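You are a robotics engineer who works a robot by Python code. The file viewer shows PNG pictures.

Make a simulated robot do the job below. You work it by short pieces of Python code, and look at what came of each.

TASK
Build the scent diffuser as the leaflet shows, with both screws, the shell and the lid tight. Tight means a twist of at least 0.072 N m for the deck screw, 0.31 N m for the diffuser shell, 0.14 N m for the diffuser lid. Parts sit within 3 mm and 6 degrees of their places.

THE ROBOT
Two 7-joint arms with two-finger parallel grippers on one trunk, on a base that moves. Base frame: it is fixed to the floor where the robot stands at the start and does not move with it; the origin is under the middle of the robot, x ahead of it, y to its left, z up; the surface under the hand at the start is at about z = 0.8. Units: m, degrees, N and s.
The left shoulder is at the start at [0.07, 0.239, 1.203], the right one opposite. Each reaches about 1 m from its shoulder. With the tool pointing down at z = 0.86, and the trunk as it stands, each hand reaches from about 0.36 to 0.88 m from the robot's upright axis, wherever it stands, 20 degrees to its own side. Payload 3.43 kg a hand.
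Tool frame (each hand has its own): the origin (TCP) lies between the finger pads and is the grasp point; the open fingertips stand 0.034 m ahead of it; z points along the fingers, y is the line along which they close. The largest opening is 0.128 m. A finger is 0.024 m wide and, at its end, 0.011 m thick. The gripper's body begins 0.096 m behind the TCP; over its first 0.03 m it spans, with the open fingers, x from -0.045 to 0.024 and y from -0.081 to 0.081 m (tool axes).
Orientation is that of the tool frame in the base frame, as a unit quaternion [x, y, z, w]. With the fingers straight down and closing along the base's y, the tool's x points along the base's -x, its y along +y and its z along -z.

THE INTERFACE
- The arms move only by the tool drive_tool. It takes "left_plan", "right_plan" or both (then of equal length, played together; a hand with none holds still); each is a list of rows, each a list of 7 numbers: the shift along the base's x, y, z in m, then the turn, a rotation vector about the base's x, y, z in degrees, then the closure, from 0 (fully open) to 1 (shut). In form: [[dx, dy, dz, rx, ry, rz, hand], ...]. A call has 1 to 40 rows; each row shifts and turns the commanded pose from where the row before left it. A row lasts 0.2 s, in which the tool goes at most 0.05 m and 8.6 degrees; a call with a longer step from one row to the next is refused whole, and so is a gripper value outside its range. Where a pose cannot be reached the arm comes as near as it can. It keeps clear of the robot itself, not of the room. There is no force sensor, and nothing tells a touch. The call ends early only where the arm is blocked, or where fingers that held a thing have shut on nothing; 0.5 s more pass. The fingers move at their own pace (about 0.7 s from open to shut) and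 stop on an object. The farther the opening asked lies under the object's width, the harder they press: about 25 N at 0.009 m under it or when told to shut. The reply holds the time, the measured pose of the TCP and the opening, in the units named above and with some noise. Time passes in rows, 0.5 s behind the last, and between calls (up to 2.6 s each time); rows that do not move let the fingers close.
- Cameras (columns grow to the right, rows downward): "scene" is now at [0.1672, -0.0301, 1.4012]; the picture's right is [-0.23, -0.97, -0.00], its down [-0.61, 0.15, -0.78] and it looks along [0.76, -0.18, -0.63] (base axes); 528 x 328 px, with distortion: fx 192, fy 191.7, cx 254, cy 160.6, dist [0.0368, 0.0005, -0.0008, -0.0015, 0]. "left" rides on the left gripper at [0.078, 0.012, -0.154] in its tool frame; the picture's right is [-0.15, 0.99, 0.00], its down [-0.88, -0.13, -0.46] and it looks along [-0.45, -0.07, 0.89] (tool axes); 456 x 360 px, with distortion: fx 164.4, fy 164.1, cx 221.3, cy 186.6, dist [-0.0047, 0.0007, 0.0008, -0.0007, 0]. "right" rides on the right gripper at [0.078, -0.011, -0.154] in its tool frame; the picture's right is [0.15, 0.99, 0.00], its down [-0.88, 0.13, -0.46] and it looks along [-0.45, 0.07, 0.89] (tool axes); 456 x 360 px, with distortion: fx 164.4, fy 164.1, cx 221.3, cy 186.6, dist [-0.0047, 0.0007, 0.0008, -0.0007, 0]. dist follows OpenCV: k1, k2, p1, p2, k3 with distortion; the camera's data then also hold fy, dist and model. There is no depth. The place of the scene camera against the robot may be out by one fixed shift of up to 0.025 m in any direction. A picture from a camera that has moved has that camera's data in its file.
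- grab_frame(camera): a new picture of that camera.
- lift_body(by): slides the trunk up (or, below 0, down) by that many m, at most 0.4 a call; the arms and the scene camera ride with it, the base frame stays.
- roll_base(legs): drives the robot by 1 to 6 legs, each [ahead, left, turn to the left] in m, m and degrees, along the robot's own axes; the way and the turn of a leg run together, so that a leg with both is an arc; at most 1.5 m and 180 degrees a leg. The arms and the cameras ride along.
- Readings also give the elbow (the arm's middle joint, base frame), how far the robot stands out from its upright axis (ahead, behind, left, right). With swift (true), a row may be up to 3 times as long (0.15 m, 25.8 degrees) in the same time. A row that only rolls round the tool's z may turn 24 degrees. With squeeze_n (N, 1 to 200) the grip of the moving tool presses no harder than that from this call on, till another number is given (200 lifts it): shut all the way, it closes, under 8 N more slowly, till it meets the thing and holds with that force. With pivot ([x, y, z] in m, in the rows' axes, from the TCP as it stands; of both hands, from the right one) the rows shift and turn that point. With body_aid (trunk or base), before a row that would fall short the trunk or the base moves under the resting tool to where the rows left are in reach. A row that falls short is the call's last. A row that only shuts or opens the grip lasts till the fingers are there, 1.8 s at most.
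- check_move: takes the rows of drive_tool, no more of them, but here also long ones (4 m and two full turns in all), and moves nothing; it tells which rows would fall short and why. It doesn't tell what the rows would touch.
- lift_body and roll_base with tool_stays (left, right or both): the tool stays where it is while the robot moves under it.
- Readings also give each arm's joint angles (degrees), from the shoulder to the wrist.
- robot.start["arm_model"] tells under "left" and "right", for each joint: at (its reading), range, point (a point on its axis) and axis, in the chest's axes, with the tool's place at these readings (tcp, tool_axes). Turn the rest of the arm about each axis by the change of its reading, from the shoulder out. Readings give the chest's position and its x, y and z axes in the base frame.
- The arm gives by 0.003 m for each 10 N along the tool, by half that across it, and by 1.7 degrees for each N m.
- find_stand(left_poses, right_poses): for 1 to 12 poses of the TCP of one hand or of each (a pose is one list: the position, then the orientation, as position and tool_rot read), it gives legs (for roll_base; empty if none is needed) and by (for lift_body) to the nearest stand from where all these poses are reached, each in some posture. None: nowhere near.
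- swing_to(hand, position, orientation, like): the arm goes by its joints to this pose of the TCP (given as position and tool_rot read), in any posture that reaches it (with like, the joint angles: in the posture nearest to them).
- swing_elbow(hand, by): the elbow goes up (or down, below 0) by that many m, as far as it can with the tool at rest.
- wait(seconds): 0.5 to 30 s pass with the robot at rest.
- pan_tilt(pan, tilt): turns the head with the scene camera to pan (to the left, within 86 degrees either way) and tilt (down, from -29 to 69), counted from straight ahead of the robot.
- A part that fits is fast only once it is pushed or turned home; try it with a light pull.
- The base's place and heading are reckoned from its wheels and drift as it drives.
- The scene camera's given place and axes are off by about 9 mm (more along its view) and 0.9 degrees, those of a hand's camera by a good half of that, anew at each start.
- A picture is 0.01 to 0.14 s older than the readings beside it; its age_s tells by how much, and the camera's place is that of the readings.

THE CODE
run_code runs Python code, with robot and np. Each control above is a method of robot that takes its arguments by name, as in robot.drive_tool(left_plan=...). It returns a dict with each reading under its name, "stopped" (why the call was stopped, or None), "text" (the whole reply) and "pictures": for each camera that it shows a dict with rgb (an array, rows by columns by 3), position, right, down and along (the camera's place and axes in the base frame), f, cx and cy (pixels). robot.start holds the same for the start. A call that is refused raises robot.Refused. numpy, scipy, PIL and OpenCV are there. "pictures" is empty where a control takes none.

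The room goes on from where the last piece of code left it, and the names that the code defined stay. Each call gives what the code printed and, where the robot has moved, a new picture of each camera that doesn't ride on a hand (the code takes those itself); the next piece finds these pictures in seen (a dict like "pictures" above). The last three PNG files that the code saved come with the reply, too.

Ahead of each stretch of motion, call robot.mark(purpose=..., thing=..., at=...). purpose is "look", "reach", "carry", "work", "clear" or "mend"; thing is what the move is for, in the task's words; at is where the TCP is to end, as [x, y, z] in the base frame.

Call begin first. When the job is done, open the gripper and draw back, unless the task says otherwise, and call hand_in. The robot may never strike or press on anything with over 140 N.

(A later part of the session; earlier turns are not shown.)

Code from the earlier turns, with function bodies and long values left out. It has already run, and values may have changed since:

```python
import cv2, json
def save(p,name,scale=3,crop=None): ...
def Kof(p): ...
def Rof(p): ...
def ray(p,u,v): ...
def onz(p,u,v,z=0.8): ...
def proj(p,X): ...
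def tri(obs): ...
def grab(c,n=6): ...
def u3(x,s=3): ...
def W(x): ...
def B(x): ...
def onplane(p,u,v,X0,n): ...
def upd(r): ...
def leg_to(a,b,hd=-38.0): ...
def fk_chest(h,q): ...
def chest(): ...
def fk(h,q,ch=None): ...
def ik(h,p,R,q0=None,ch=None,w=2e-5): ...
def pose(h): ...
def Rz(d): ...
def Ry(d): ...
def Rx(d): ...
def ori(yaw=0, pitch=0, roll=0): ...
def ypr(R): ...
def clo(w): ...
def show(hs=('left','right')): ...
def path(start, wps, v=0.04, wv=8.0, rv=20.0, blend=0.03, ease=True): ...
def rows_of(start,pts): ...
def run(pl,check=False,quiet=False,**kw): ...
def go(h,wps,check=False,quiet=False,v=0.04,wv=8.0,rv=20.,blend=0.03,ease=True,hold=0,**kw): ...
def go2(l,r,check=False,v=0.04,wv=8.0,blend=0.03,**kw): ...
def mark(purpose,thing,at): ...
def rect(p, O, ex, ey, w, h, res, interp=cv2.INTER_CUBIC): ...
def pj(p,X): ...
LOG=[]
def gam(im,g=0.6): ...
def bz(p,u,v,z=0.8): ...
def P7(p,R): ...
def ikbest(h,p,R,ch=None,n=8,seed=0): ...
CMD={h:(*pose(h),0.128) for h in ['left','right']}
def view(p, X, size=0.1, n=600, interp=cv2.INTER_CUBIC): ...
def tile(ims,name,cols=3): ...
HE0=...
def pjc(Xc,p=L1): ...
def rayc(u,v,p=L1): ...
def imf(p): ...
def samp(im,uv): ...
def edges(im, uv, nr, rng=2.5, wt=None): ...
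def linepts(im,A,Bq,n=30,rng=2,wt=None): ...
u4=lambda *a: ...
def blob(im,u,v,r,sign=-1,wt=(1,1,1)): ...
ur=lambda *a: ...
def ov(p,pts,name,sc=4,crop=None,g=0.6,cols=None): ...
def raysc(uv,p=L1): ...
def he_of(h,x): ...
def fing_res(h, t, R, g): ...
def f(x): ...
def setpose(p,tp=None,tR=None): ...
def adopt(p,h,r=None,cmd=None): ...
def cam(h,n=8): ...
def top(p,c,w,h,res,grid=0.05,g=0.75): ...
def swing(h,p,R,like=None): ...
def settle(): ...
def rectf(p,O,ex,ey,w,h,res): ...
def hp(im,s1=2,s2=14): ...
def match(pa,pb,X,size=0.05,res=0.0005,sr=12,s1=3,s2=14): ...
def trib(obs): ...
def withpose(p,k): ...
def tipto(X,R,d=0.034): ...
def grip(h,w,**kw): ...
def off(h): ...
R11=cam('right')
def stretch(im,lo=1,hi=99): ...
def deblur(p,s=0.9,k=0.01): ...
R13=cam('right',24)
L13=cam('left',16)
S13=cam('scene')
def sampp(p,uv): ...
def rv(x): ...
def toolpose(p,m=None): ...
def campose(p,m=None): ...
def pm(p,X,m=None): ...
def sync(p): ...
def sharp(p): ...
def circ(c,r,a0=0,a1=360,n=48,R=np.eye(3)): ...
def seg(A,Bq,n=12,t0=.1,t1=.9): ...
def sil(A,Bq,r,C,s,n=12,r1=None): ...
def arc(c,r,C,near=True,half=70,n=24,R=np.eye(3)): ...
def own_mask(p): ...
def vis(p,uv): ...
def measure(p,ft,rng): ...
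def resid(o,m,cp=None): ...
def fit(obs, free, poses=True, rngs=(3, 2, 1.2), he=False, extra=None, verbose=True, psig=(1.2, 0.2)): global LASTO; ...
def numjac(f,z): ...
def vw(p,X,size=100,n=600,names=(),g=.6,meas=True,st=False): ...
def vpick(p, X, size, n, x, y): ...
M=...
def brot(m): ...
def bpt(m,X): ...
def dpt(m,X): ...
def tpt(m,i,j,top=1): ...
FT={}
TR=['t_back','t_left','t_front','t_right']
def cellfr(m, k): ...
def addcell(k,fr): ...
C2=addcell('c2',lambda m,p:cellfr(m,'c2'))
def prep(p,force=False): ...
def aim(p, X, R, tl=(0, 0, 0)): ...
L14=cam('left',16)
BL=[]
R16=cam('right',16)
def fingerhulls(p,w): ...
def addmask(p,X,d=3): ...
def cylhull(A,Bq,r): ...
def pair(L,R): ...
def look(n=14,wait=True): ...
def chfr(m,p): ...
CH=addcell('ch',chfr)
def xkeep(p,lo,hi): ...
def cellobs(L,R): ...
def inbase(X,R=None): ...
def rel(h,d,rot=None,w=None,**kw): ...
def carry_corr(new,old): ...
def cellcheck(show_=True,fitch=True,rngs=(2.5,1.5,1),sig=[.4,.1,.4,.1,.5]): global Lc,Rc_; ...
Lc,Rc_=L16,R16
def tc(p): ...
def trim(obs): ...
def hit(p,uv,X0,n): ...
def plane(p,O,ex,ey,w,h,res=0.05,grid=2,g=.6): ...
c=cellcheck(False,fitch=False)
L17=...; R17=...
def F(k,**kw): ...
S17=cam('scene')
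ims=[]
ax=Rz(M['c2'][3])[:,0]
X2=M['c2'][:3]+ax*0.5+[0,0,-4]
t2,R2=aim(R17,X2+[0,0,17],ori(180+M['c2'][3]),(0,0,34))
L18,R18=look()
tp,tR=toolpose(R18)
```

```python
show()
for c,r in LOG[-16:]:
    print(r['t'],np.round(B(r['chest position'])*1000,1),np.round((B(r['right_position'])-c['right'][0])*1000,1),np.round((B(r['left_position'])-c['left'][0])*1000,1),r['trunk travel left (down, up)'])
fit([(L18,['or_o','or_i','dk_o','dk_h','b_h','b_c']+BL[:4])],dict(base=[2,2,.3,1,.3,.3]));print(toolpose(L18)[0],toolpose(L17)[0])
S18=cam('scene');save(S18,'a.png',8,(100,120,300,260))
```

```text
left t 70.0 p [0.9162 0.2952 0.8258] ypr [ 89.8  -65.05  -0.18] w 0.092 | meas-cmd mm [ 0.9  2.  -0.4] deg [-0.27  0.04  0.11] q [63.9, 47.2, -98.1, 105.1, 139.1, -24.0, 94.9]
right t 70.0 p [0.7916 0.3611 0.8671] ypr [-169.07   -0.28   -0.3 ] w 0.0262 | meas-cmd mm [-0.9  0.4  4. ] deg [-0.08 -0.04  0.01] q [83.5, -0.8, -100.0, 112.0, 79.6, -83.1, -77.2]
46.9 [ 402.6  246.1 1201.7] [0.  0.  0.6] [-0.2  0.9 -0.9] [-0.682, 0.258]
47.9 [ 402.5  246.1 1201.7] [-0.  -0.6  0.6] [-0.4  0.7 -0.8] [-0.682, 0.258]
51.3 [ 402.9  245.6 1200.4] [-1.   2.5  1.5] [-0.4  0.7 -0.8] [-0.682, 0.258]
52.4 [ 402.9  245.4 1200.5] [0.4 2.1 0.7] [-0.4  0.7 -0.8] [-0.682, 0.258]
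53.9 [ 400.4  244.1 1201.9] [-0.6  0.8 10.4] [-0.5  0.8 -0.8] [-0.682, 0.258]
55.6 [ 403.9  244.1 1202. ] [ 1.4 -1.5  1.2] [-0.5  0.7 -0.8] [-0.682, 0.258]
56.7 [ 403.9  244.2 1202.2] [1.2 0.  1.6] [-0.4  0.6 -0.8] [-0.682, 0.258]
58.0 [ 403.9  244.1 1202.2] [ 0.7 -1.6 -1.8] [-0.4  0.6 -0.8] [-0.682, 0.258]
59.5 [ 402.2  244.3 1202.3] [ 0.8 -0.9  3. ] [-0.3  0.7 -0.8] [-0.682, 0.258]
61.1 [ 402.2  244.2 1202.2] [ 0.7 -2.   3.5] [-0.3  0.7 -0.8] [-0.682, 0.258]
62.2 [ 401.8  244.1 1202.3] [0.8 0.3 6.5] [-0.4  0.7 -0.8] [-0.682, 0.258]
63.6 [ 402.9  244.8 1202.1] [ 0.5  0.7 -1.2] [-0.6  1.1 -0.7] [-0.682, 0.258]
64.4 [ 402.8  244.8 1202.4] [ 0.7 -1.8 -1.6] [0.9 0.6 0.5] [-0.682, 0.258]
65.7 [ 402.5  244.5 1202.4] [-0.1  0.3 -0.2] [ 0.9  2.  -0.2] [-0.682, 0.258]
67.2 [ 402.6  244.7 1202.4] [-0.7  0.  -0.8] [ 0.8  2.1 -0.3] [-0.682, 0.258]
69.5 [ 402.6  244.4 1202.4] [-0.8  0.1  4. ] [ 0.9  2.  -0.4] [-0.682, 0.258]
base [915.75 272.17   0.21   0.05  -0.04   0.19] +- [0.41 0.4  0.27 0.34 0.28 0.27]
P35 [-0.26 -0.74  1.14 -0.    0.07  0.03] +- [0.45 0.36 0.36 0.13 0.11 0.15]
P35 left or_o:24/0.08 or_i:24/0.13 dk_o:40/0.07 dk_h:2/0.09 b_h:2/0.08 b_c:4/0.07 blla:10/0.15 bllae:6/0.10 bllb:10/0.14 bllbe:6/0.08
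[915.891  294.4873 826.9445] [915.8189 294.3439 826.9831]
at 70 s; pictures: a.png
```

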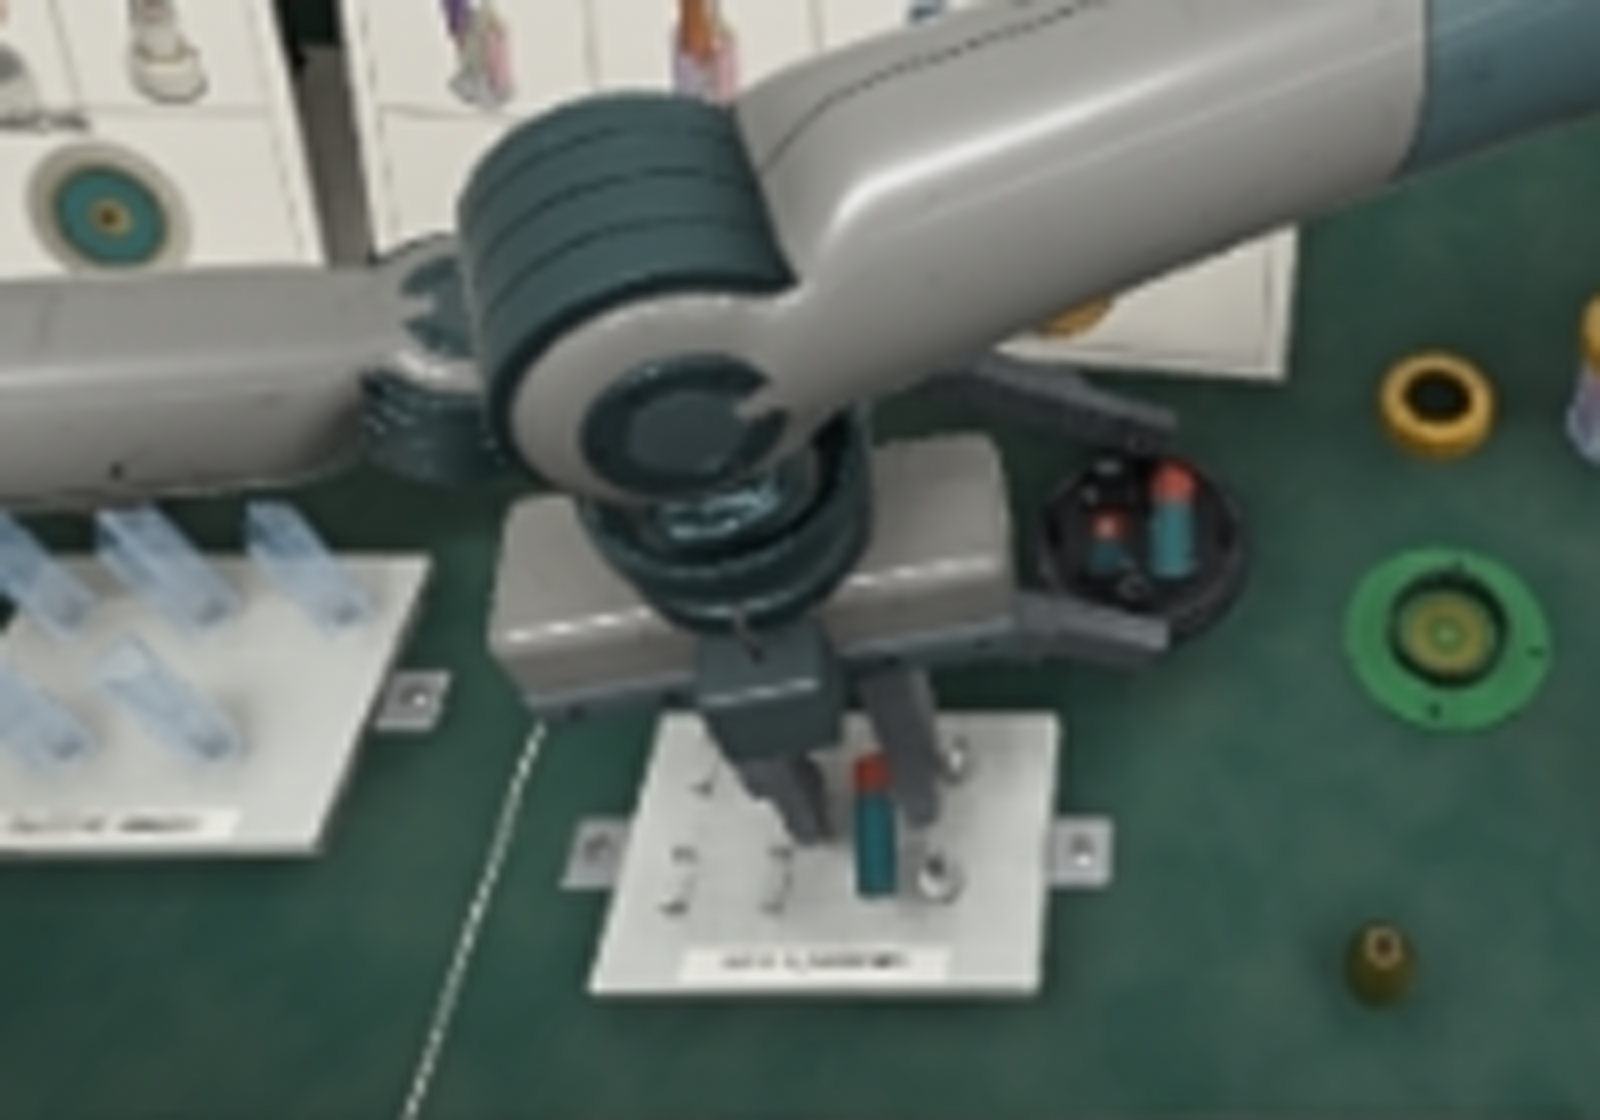

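```python
rel('right',[-0.8,0.1,-19],w=0.022,v=0.008);L19,R19=look(10)
fit([(R19,TR+['dk_o','dk_g','b_h'])],{},rngs=(3,1.5,1))
tp,tR=toolpose(R19);e=tp+tR[:,2]*34-X2;print(e,tc(R19))
if abs(e[2])<1.5 and abs(e[0])<1.2:
    grip('right',0);L20,R20=look(10,False)
    mark('carry','cell',bpt(M,[0,13.5,50])/1000)
    tq,Rq=aim(R17,bpt(M,[0,12.0,39]),ori(180.0),(0,0,34))
    go('right',[(CMD['right'][0]+[0,0,0.04],),([0.81,0.30,0.89],),([0.905,0.277,0.895],Rq),(tq,Rq)])
    M['ch']=np.array([-0.5-e[0],0,30-e[2],0,0]);Lc,Rc_=L17,R17
    c=cellcheck(rngs=(3,1.5,1))
```

```text
right t 71.1 p [0.7905 0.3617 0.8453] ypr [-169.07   -0.2    -0.17] w 0.023 | meas-cmd mm [-1.2  1.   1.2] deg [-0.23  0.02  0.01] q [81.7, -1.0, -101.8, 111.2, 77.5, -82.1, -77.4]
P38 [ 1.66 -1.74  0.03 -0.01  0.12  0.03] +- [0.14 0.13 0.17 0.06 0.1  0.03]
P38 right t_back:18/0.19 t_left:13/0.09 t_front:10/0.05 t_right:7/0.07 dk_o:40/0.10 dk_g:17/0.12 b_h:2/0.09
[-0.1091 -0.3513 -1.1161] [ 0.4 -0.7  1.1]
right t 72.2 p [0.7903 0.3616 0.8453] ypr [-168.96   -0.08   -0.14] w 0.0132 | meas-cmd mm [-1.4  0.9  1.2] deg [-0.28  0.12  0.12] q [81.7, -1.0, -101.8, 111.1, 77.6, -82.2, -77.5]
right t 74.1 p [0.9179 0.2841 0.872 ] ypr [179.83  -0.14  -0.29] w 0.0132 | meas-cmd mm [ 1.7 -0.2 -0.3] deg [-0.14  0.04 -0.21] q [85.5, 11.6, -98.5, 102.9, 83.1, -81.5, -88.0]
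base [915.9771 272.0983   0.2852   0.1965  -0.1393   0.1531] ch [-0.6138  0.0321 31.0436  0.0096  0.0467] 
cell (array([ 1.9107, 10.267 , 42.7065]), array([  -0.2596,   -0.3011, -179.7116])) tip [ 2.5379 10.3112 39.7531] corr [-0.3281 -1.0424  0.9318] [ 0.9063 -1.5059  1.4044]
at 75 s; pictures: scene, a.png
```

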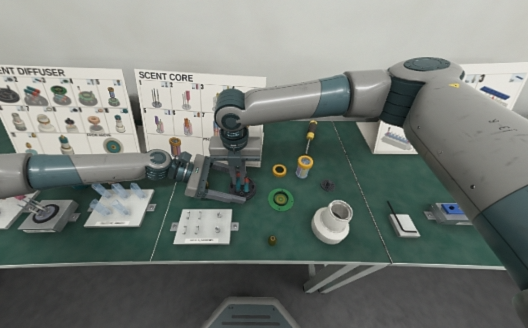

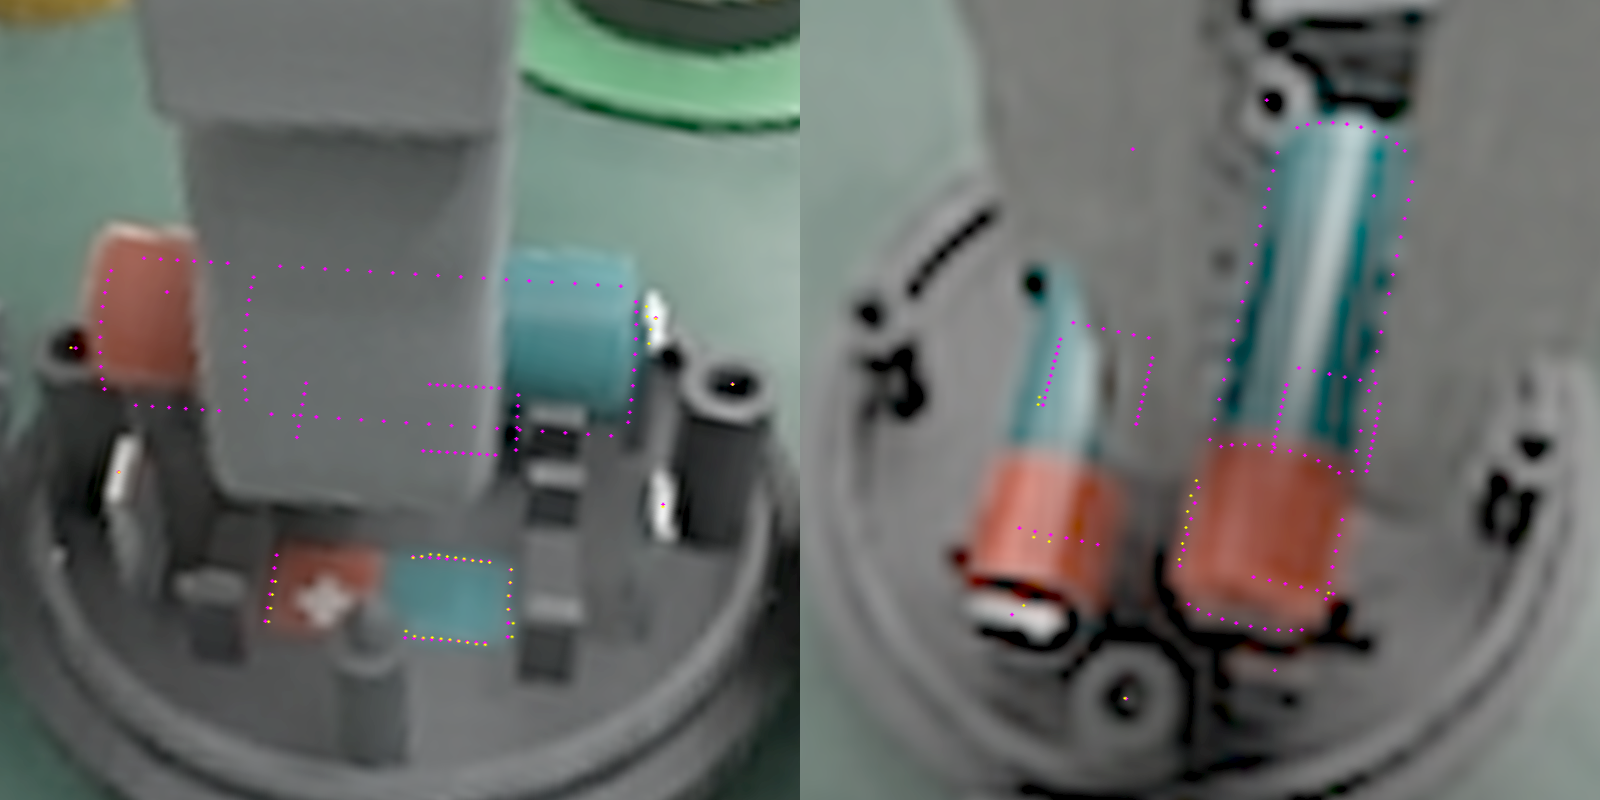

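```python
M['bp']=np.array([35.,31.5])
FT['b_p']=dict(f=lambda m,C,p:bpt(m,[[0,s*m['bp'][0],m['bp'][1]] for s in(1,-1)]),blob=3.2,th=6,sig=.3)
sv=M['base'].copy();M['base']=np.array([915.39,271.92,0,.18,0,0]);fit([(R11,['b_p'])],dict(bp=2),poses=False);M['base']=sv
_co=cellobs
def cellobs(L,R):
    o=_co(L,R);return [o[0],(R,[k for k in o[1][1] if not(isinstance(k,str) and (k in BL or k=='b_c'))]+['b_p','t_back'])]
M['ch']=np.array([-0.4,0,28.9,0,0])
fit(cellobs(Lc,Rc_),dict(base=[2,2,.3,1,.3,.3],ch=[.7,.1,.7,.1,.5]),rngs=(2.5,1.5,1))
print(inbase(*chfr(M,Rc_)),tc(Rc_))
tile([vw(p,bpt(M,[0,0,25]),85,800,['b_h','b_p']+CH) for p in(Lc,Rc_)],'a.png',2)
```

```text
bp [35.35 31.38] +- [0.24 0.43]
P6 right b_p:2/0.04
base [916.05 272.03   0.26   0.26  -0.18   0.1 ] +- [0.32 0.28 0.25 0.27 0.27 0.25]
ch [-1.12  0.03 28.51  0.   -0.08] +- [0.31 0.09 0.45 0.1  0.41]
P41 [-0.27 -1.09  0.9  -0.07  0.08  0.04] +- [0.34 0.33 0.38 0.12 0.1  0.12]
P42 [ 0.86 -1.47  1.65 -0.1   0.03  0.04] +- [0.34 0.27 0.4  0.14 0.13 0.1 ]
P41 left or_o:15/0.06 or_i:16/0.12 dk_o:25/0.06 b_h:2/0.05 b_c:3/0.02 blla:10/0.14 bllae:4/0.30 bllb:10/0.12 bllbe:6/0.09 blra:0/0.00 blrae:0/0.00 blrb:0/0.00 blrbe:0/0.00 ch_ra:3/0.10 ch_ta:4/0.24 ch_n:8/0.45
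P42 right or_o:24/0.06 or_i:24/0.08 dk_o:40/0.07 dk_g:24/0.14 b_h:1/0.08 ch_ra:6/0.15 ch_rb:1/0.76 ch_m:0/0.00 b_p:2/0.11 t_back:0/0.00
(array([ 1.3344, 10.3518, 45.5147]), array([  -0.289 ,   -0.1307, -179.623 ])) [ 2.3 -1.9  1.3]
at 75 s; pictures: a.png
```

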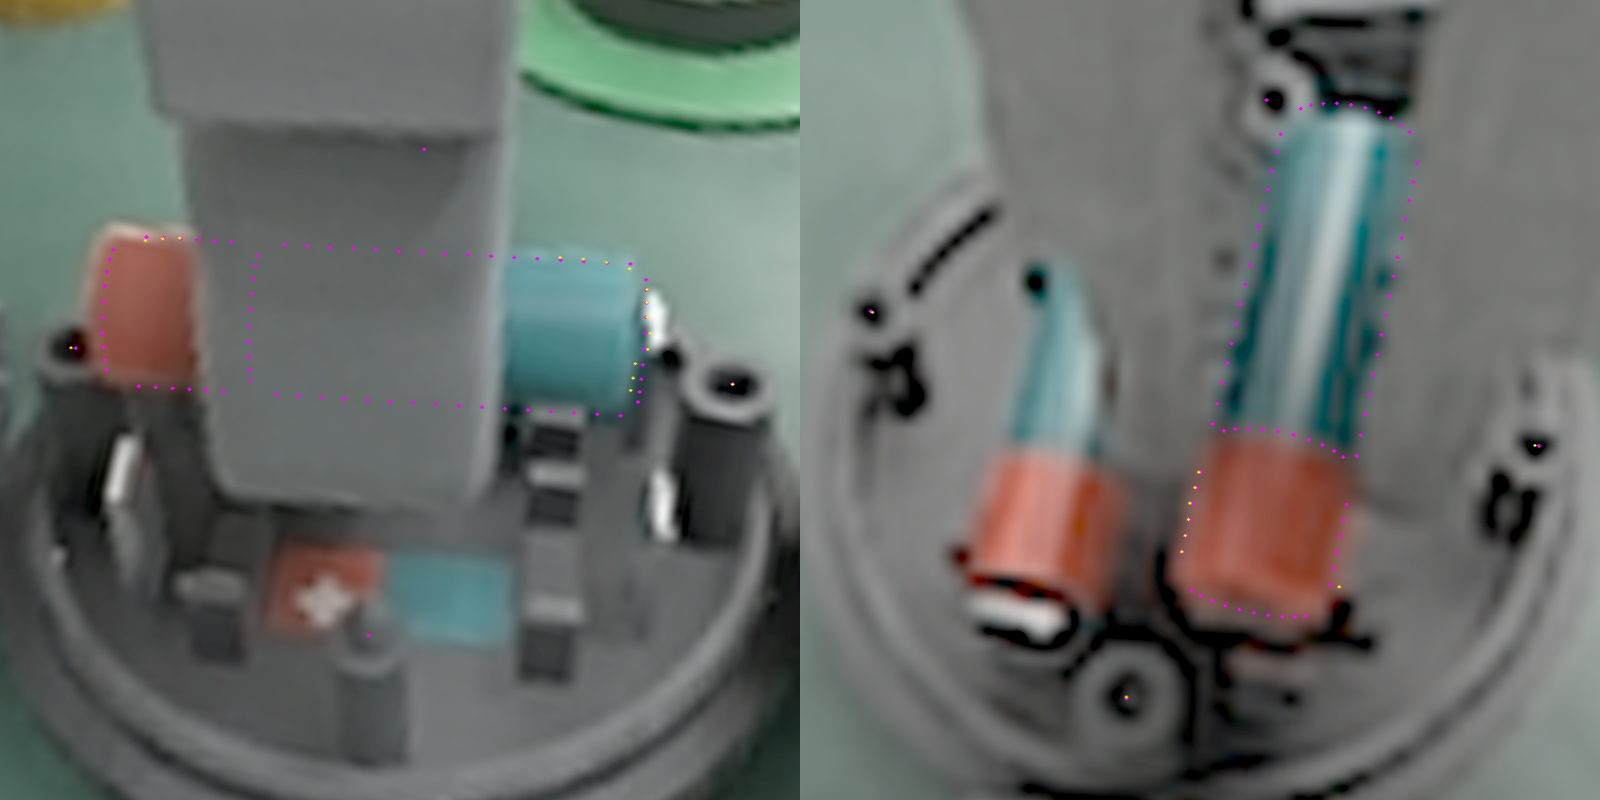

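```python
M['ch'][0]=-0.35
_co2=cellobs
def cellobs(L,R):
    o=_co2(L,R);return [(L,[k for k in o[0][1] if isinstance(k,str) or k['name']!='ch_n']+[F('ch_p',wt=(0,1,.5))]),o[1]]
rel('right',[-2.5,2.3,-7.5],rot=[0,0,0.2],v=0.005);c=cellcheck(fitch=False);print(tc(Rc_))
```

```text
right t 75.5 p [0.914  0.2855 0.865 ] ypr [-179.7    -0.11   -0.4 ] w 0.0132 | meas-cmd mm [ 0.3 -1.1  0.2] deg [-0.03  0.07  0.07] q [84.8, 11.2, -99.0, 103.1, 82.3, -81.1, -87.8]
base [915.7699 271.944    0.0981   0.1818  -0.1848   0.1308] ch [-0.35    0.0282 28.5097  0.0022 -0.0809] 
cell (array([-2.3862, 13.3096, 38.5382]), array([   0.2325,   -0.0945, -179.3966])) tip [-2.0197 13.397  33.0496] corr [-0.49  -0.985  0.888] [-0.0677 -0.3463  1.6063]
[ 0.1 -1.4  1.7]
at 76 s; pictures: scene, a.png
```

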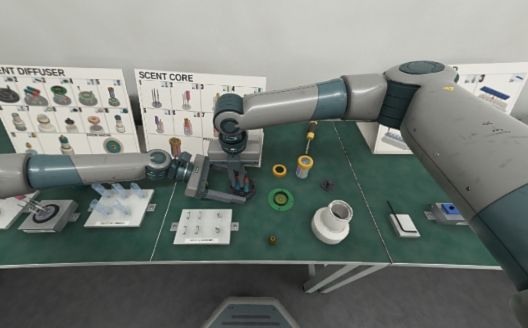

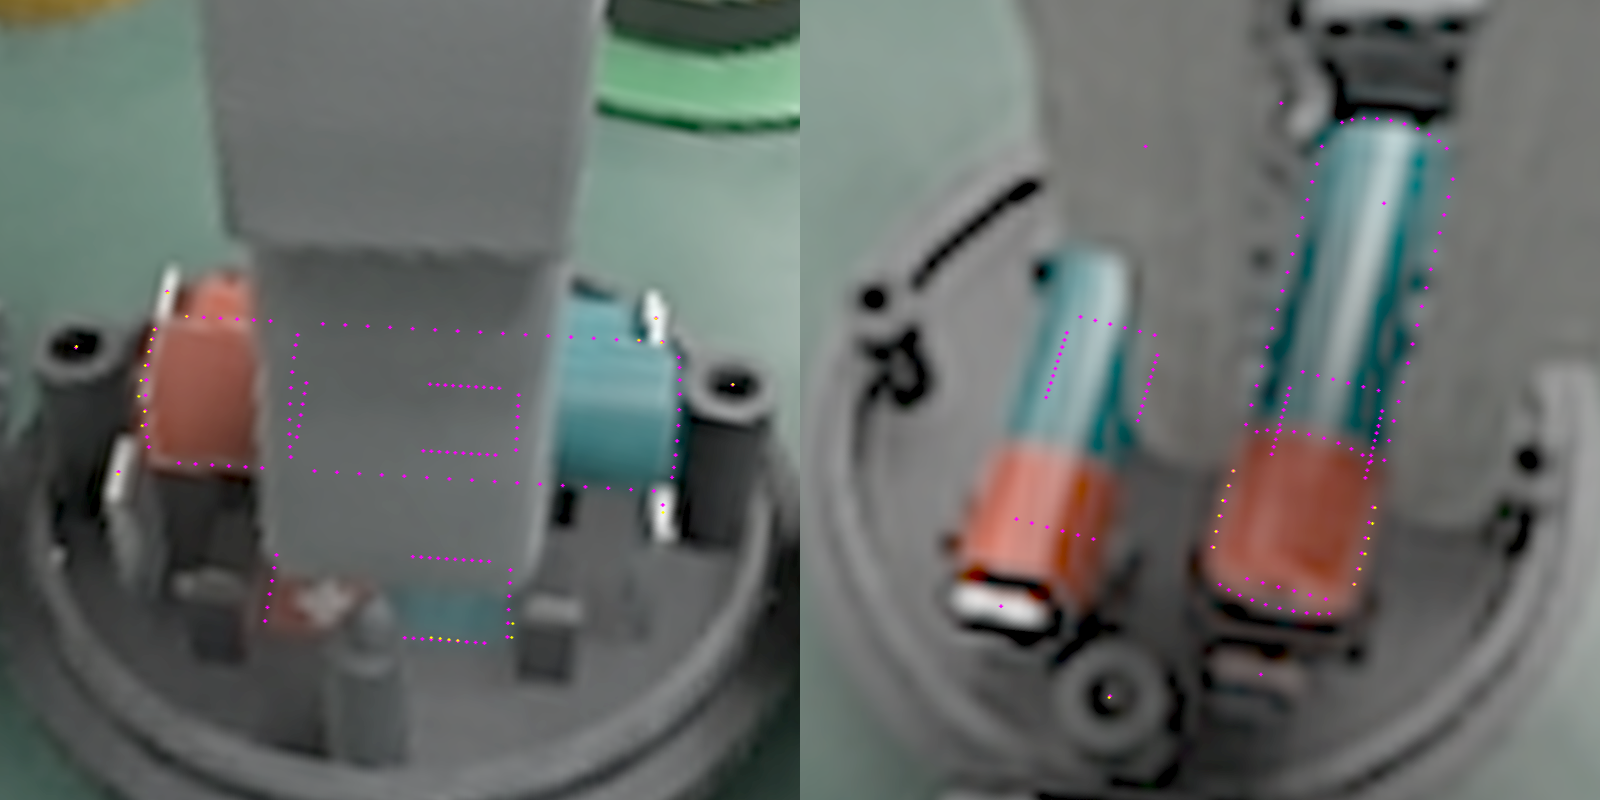

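```python
rel('right',[1.5,-0.6,-1]);c=cellcheck(False,fitch=False);print(tc(Rc_))
if 11.7<c[1]<13.3 and -1.4<c[0]<0.6:
    mark('work','cell',bpt(M,[0,13.5,47.5])/1000)
    rel('right',[0,0,-6],v=0.004);c=cellcheck(fitch=False);print(tc(Rc_))
```

```text
right t 76.6 p [0.9145 0.2862 0.8643] ypr [-179.56   -0.11   -0.4 ] w 0.0132 | meas-cmd mm [-0.7  0.2  0.5] deg [-0.03  0.07  0.21] q [84.7, 11.2, -99.0, 102.7, 82.3, -81.1, -88.2]
base [915.6045 271.8051  -0.0353   0.0808  -0.1744   0.1922] ch [-0.35    0.0282 28.5097  0.0022 -0.0809] 
cell (array([-0.2606, 13.4321, 37.6757]), array([   0.3982,   -0.1993, -179.4105])) tip [ 0.1157 13.5194 32.1877] corr [-0.6198 -0.9316  0.8391] [ 1.2684 -1.1368  1.2079]
[ 0.6 -0.8  1.7]
at 77 s; pictures: scene
```

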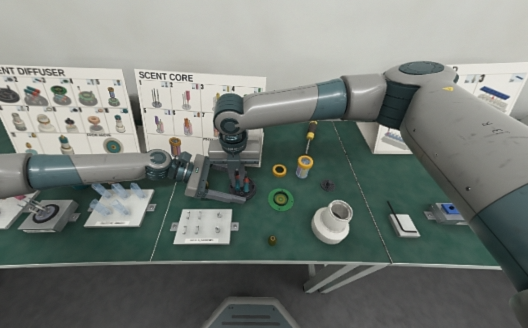

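```python
mark('work','cell',bpt(M,[0,13.5,47.5])/1000)
p,R,w=CMD['right']
run({'right':[(p+[0,-0.001,0],R,w),(p+[0,-0.001,-0.001],R,w),(p+[0,-0.001,-0.003],R,w),(p+[0,-0.001,-0.0055],R,w)]});c=cellcheck(fitch=False);print(tc(Rc_))
```

```text
right t 78.2 p [0.9145 0.2856 0.8584] ypr [-179.56   -0.11   -0.4 ] w 0.0132 | meas-cmd mm [-0.6  0.6  0.1] deg [-0.03  0.07  0.21] q [84.2, 11.2, -99.3, 102.6, 81.7, -80.8, -88.1]
base [915.7826 272.0197  -0.0428   0.0456  -0.1326   0.0965] ch [-0.35    0.0282 28.5097  0.0022 -0.0809] 
cell (array([-0.945 , 12.4644, 31.1287]), array([   0.3903,   -0.0486, -179.5331])) tip [-0.5831 12.5398 25.6396] corr [-0.4174 -0.7622  0.8324] [ 0.7315 -1.2522  0.5664]
[ 0.  -0.6  0.6]
at 79 s; pictures: scene, a.png
```

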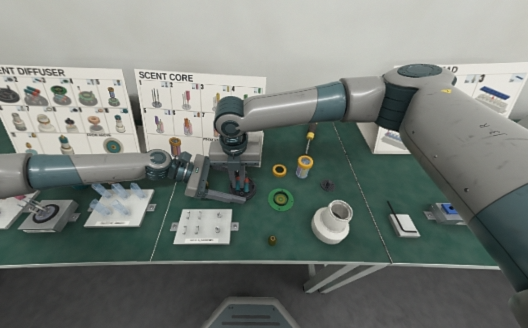

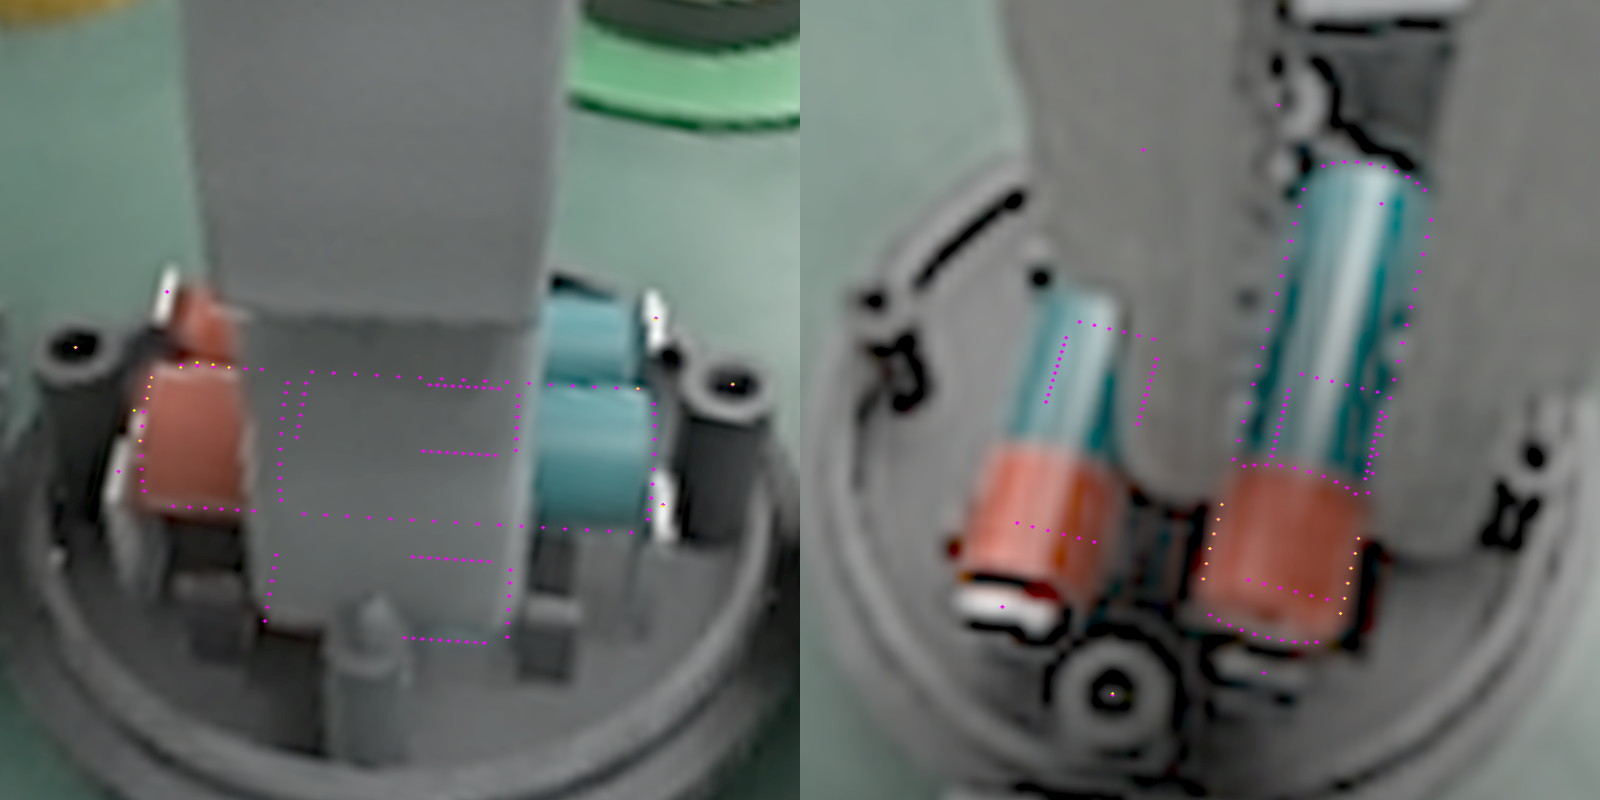

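```python
p,R,w=CMD['right']
go('right',[(p+[0.0003,0.0006,-0.006],),(p+[0.0003,0.0006,-0.018],)],v=0.004,blend=0,hold=1);c=cellcheck(fitch=False);print(tc(Rc_))
```

```text
right t 80.2 p [0.9155 0.2861 0.846 ] ypr [-179.56   -0.11   -0.4 ] w 0.0132 | meas-cmd mm [0.1 0.5 5.7] deg [-0.03  0.07  0.21] q [83.1, 11.0, -99.9, 101.7, 80.7, -80.1, -88.6]
base [915.7577 271.9701  -0.1484  -0.0035  -0.1163   0.1009] ch [-0.35    0.0282 28.5097  0.0022 -0.0809] 
cell (array([-0.6964, 13.2926, 19.2651]), array([   0.4743,    0.0141, -179.5099])) tip [-0.3407 13.3707 13.7756] corr [-0.4803 -0.9151  0.7339] [-0.0704 -0.9659  0.9983]
[-0.  -0.5  6.7]
at 81 s; pictures: scene, a.png
```

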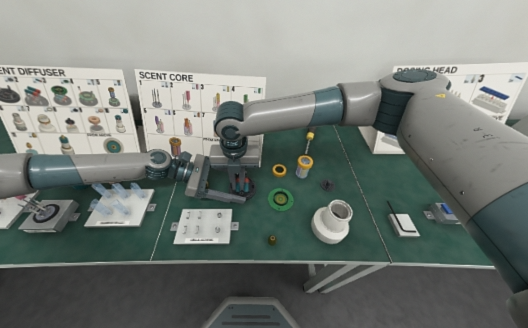

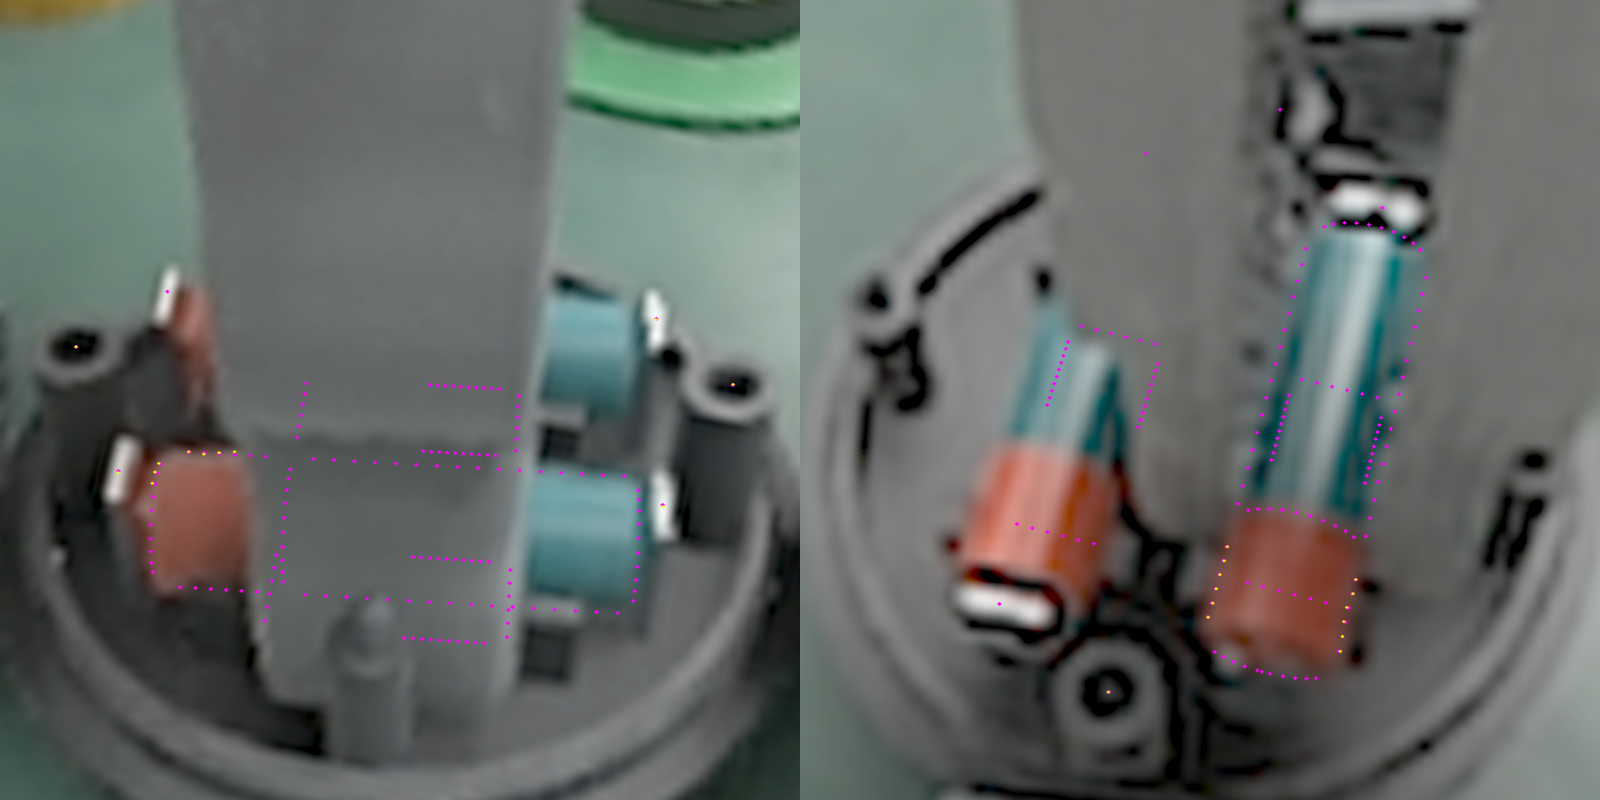

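```python
rel('right',[0,0,8.8],v=0.004);c=cellcheck(False,fitch=False);print(tc(Rc_))
assert c[2]<20.6
M['sk']=np.array([23.,20.,10.])
FT['sk_o']=dict(f=lambda m,C,p:arc(dpt(m,[0,0,m['sk'][2]]),m['sk'][0],C,False,75,24),wt=(0,1,0),abs=True,th=10)
FT['sk_b']=dict(f=lambda m,C,p:arc(dpt(m,[0,0,0]),m['sk'][0],C,True,70,24),wt=(0,1,0),abs=True,th=10)
FT['sk_i']=dict(f=lambda m,C,p:arc(dpt(m,[0,0,m['sk'][2]]),m['sk'][1],C,True,60,24),wt=(0,1,0),abs=True,th=10)
FT['sk_f']=dict(f=lambda m,C,p:arc(dpt(m,[0,0,0]),m['sk'][1],C,False,60,24),wt=(0,1,0),abs=True,th=10)
SK=['sk_o','sk_b','sk_i','sk_f']
fit([(p,SK) for p in(L13,L14,R13,R16,R18)],dict(sk=3),poses=False)
XD=dpt(M,[0,0,3.0])
td,Rd=aim(R17,XD+[0,0,13],ori(180+M['deck'][2]),(0,0,34))
mark('clear','cell',[0.91,0.27,0.89])
rel('right',[0,-0.8,-1.5],w=0.0158)
p,R,w=CMD['right']
pa=path(CMD['right'],[(p+[0,-0.0002,0.022],)],v=0.008,ease=False)
mark('reach','deck',td-[0,0,0.013])
run({'right':pa+path(pa[-1],[(p+[0,-0.005,0.045],),([0.88,0.17,0.885],Rd,0.062),(td,Rd)],v=0.035)})
L21,R21=look()
fit([(R21,['or_o','or_i','dk_o','dk_g','dk_h']+SK)],{},rngs=(3,1.5,1))
tp,tR=toolpose(R21);print(tp+tR[:,2]*34-XD,ypr(tR),tc(R21))
tile([vw(L21,bpt(M,[0,0,20]),100,800),vw(R21,XD,110,800,SK+['dk_o','dk_h'])],'a.png',2)
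```

```text
right t 81.8 p [0.9151 0.2842 0.8473] ypr [-179.56    0.     -0.36] w 0.0132 | meas-cmd mm [-0.4 -1.4 -1.8] deg [-0.07  0.18  0.21] q [83.2, 11.2, -99.8, 102.2, 80.6, -80.2, -88.3]
base [915.5491 271.2666   0.0158  -0.0399  -0.1148   0.1922] ch [-0.35    0.0282 28.5097  0.0022 -0.0809] 
cell (array([-0.7673, 13.5679, 19.74  ]), array([   0.4421,   -0.1339, -179.6064])) tip [-0.3973 13.6367 14.2514] corr [-1.056   0.0191 -1.0285] [0.1153 0.0223 0.239 ]
[-0.3 -0.8 -1.5]
sk [24.15 20.05  9.19] +- [0.06 0.06 0.1 ]
P3 left sk_o:24/0.16 sk_b:24/0.15 sk_i:24/0.30 sk_f:24/0.14
P9 left sk_o:24/0.18 sk_b:24/0.12 sk_i:23/0.41 sk_f:24/0.15
P4 right sk_o:24/0.28 sk_b:24/0.21 sk_i:24/0.12 sk_f:24/0.11
P12 right sk_o:23/0.08 sk_b:24/0.05 sk_i:16/0.23 sk_f:24/0.09
P36 right sk_o:22/0.77 sk_b:23/0.14 sk_i:22/0.36 sk_f:24/0.11
right t 83.3 p [0.914  0.2854 0.848 ] ypr [-179.56   -0.18   -0.18] w 0.016 | meas-cmd mm [-1.4  0.6  0.4] deg [-0.24 -0.    0.21] q [83.2, 11.2, -99.7, 102.1, 80.7, -80.3, -88.4]
right t 85.7 p [0.8756 0.1469 0.8547] ypr [167.33   0.25  -0.52] w 0.0616 | meas-cmd mm [-1.6 -1.3  1.9] deg [0.13 0.3  0.04] q [84.0, 30.3, -101.1, 120.7, 78.1, -80.1, -75.8]
P54 [ 1.57  1.16  0.51  0.03 -0.02  0.02] +- [0.22 0.34 0.51 0.2  0.18 0.15]
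P54 right or_o:24/0.06 or_i:24/0.10 dk_o:0/0.00 dk_g:3/0.89 dk_h:0/0.00 sk_o:8/0.63 sk_b:2/0.33 sk_i:0/0.00 sk_f:1/0.24
[ 0.5745  0.1002 15.1986] [167.3551   0.2355  -0.5502] [ 0.3 -0.4  2.5]
at 86 s; pictures: scene, a.png
```

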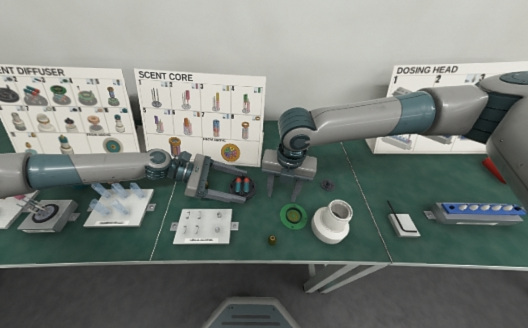

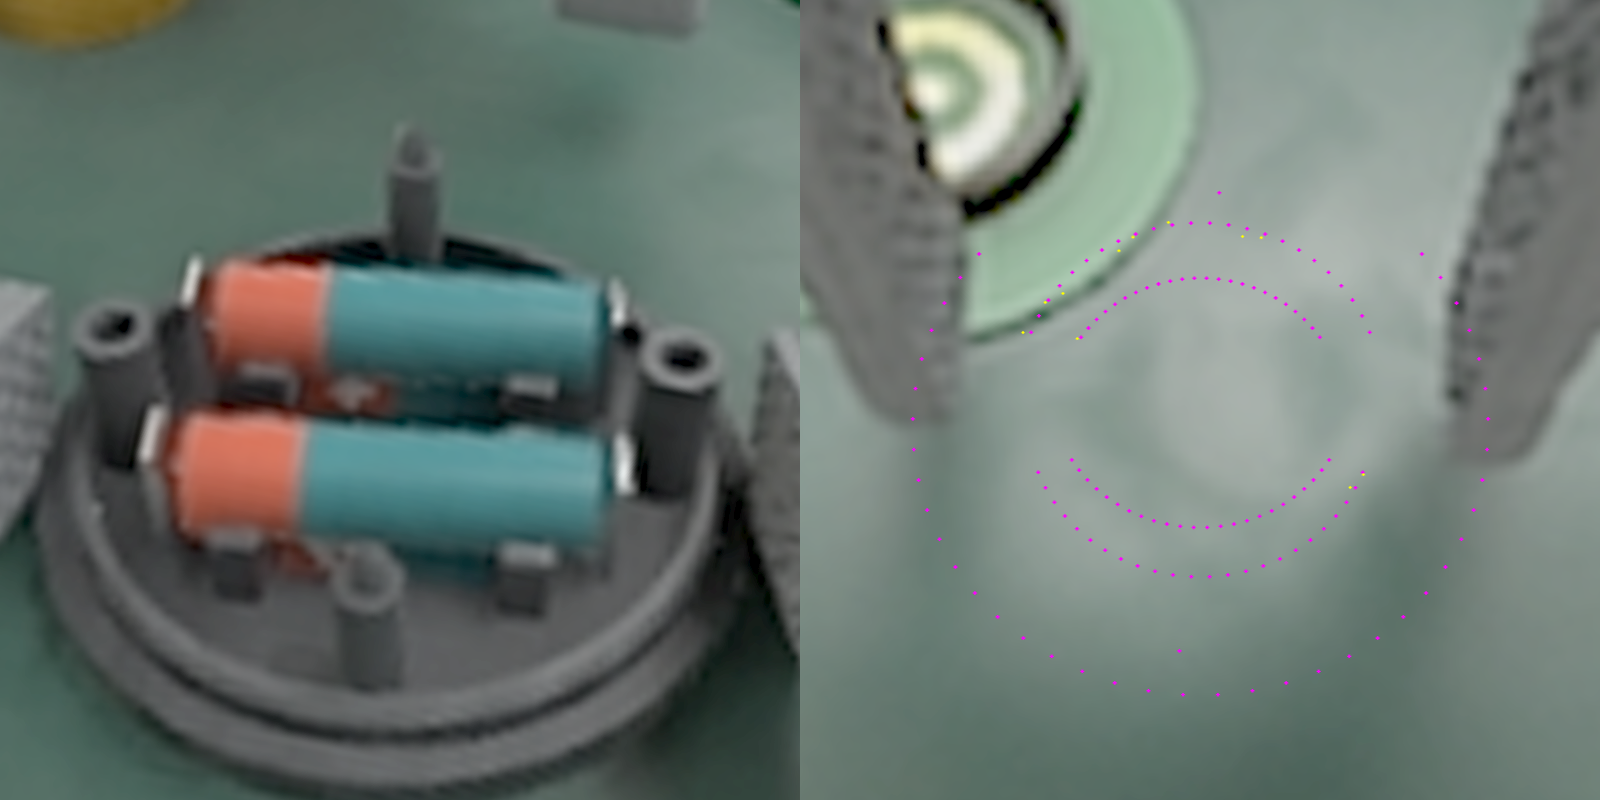

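```python
S21=cam('scene')
tile([top(S18,[0.95,0.2,0.8],0.8,0.6,0.001),top(S21,[0.95,0.2,0.8],0.8,0.6,0.001)],'a.png',2)
save(gam(sharp(R21)['rgb']),'b.png',4,(0,0,456,260));save(gam(L21['rgb']),'c.png',4,(0,0,456,260))
print(LOG[-1][1]['text'])
```

```text
t: 85.7
left_position: [0.9031, -0.3323, 0.8271]
left_tool_rot: [-0.369, 0.758, -0.236, -0.484]
left_width: 0.092
left_joint angles: [65.2, 47.2, -99.7, 105.3, 141.5, -23.5, 93.1]
left_elbow: [1.072, 0.1451, 1.0616]
right_position: [0.7804, -0.4233, 0.8547]
right_tool_rot: [0.904, -0.428, 0.0, -0.005]
right_width: 0.0616
right_joint angles: [84.0, 30.3, -101.1, 120.7, 78.1, -80.1, -75.8]
right_elbow: [0.5551, -0.6689, 1.1541]
right joints allow a turn about the tool's z of: [260.0, -100.0]
trunk travel left (down, up): [-0.682, 0.258]
robot x, y, heading: [0.4629, -0.0527, -38.0]
stands out: [0.582, 0.299, 0.61, 0.499]
chest position: [0.4671, -0.0557, 1.1994]
chest axes: [[0.7846, -0.62, -0.0041], [0.62, 0.7846, -0.0006], [0.0035, -0.0021, 1.0]]
head pan, tilt: [-0.1, 50.1]
at 86 s; pictures: a.png, b.png, c.png
```

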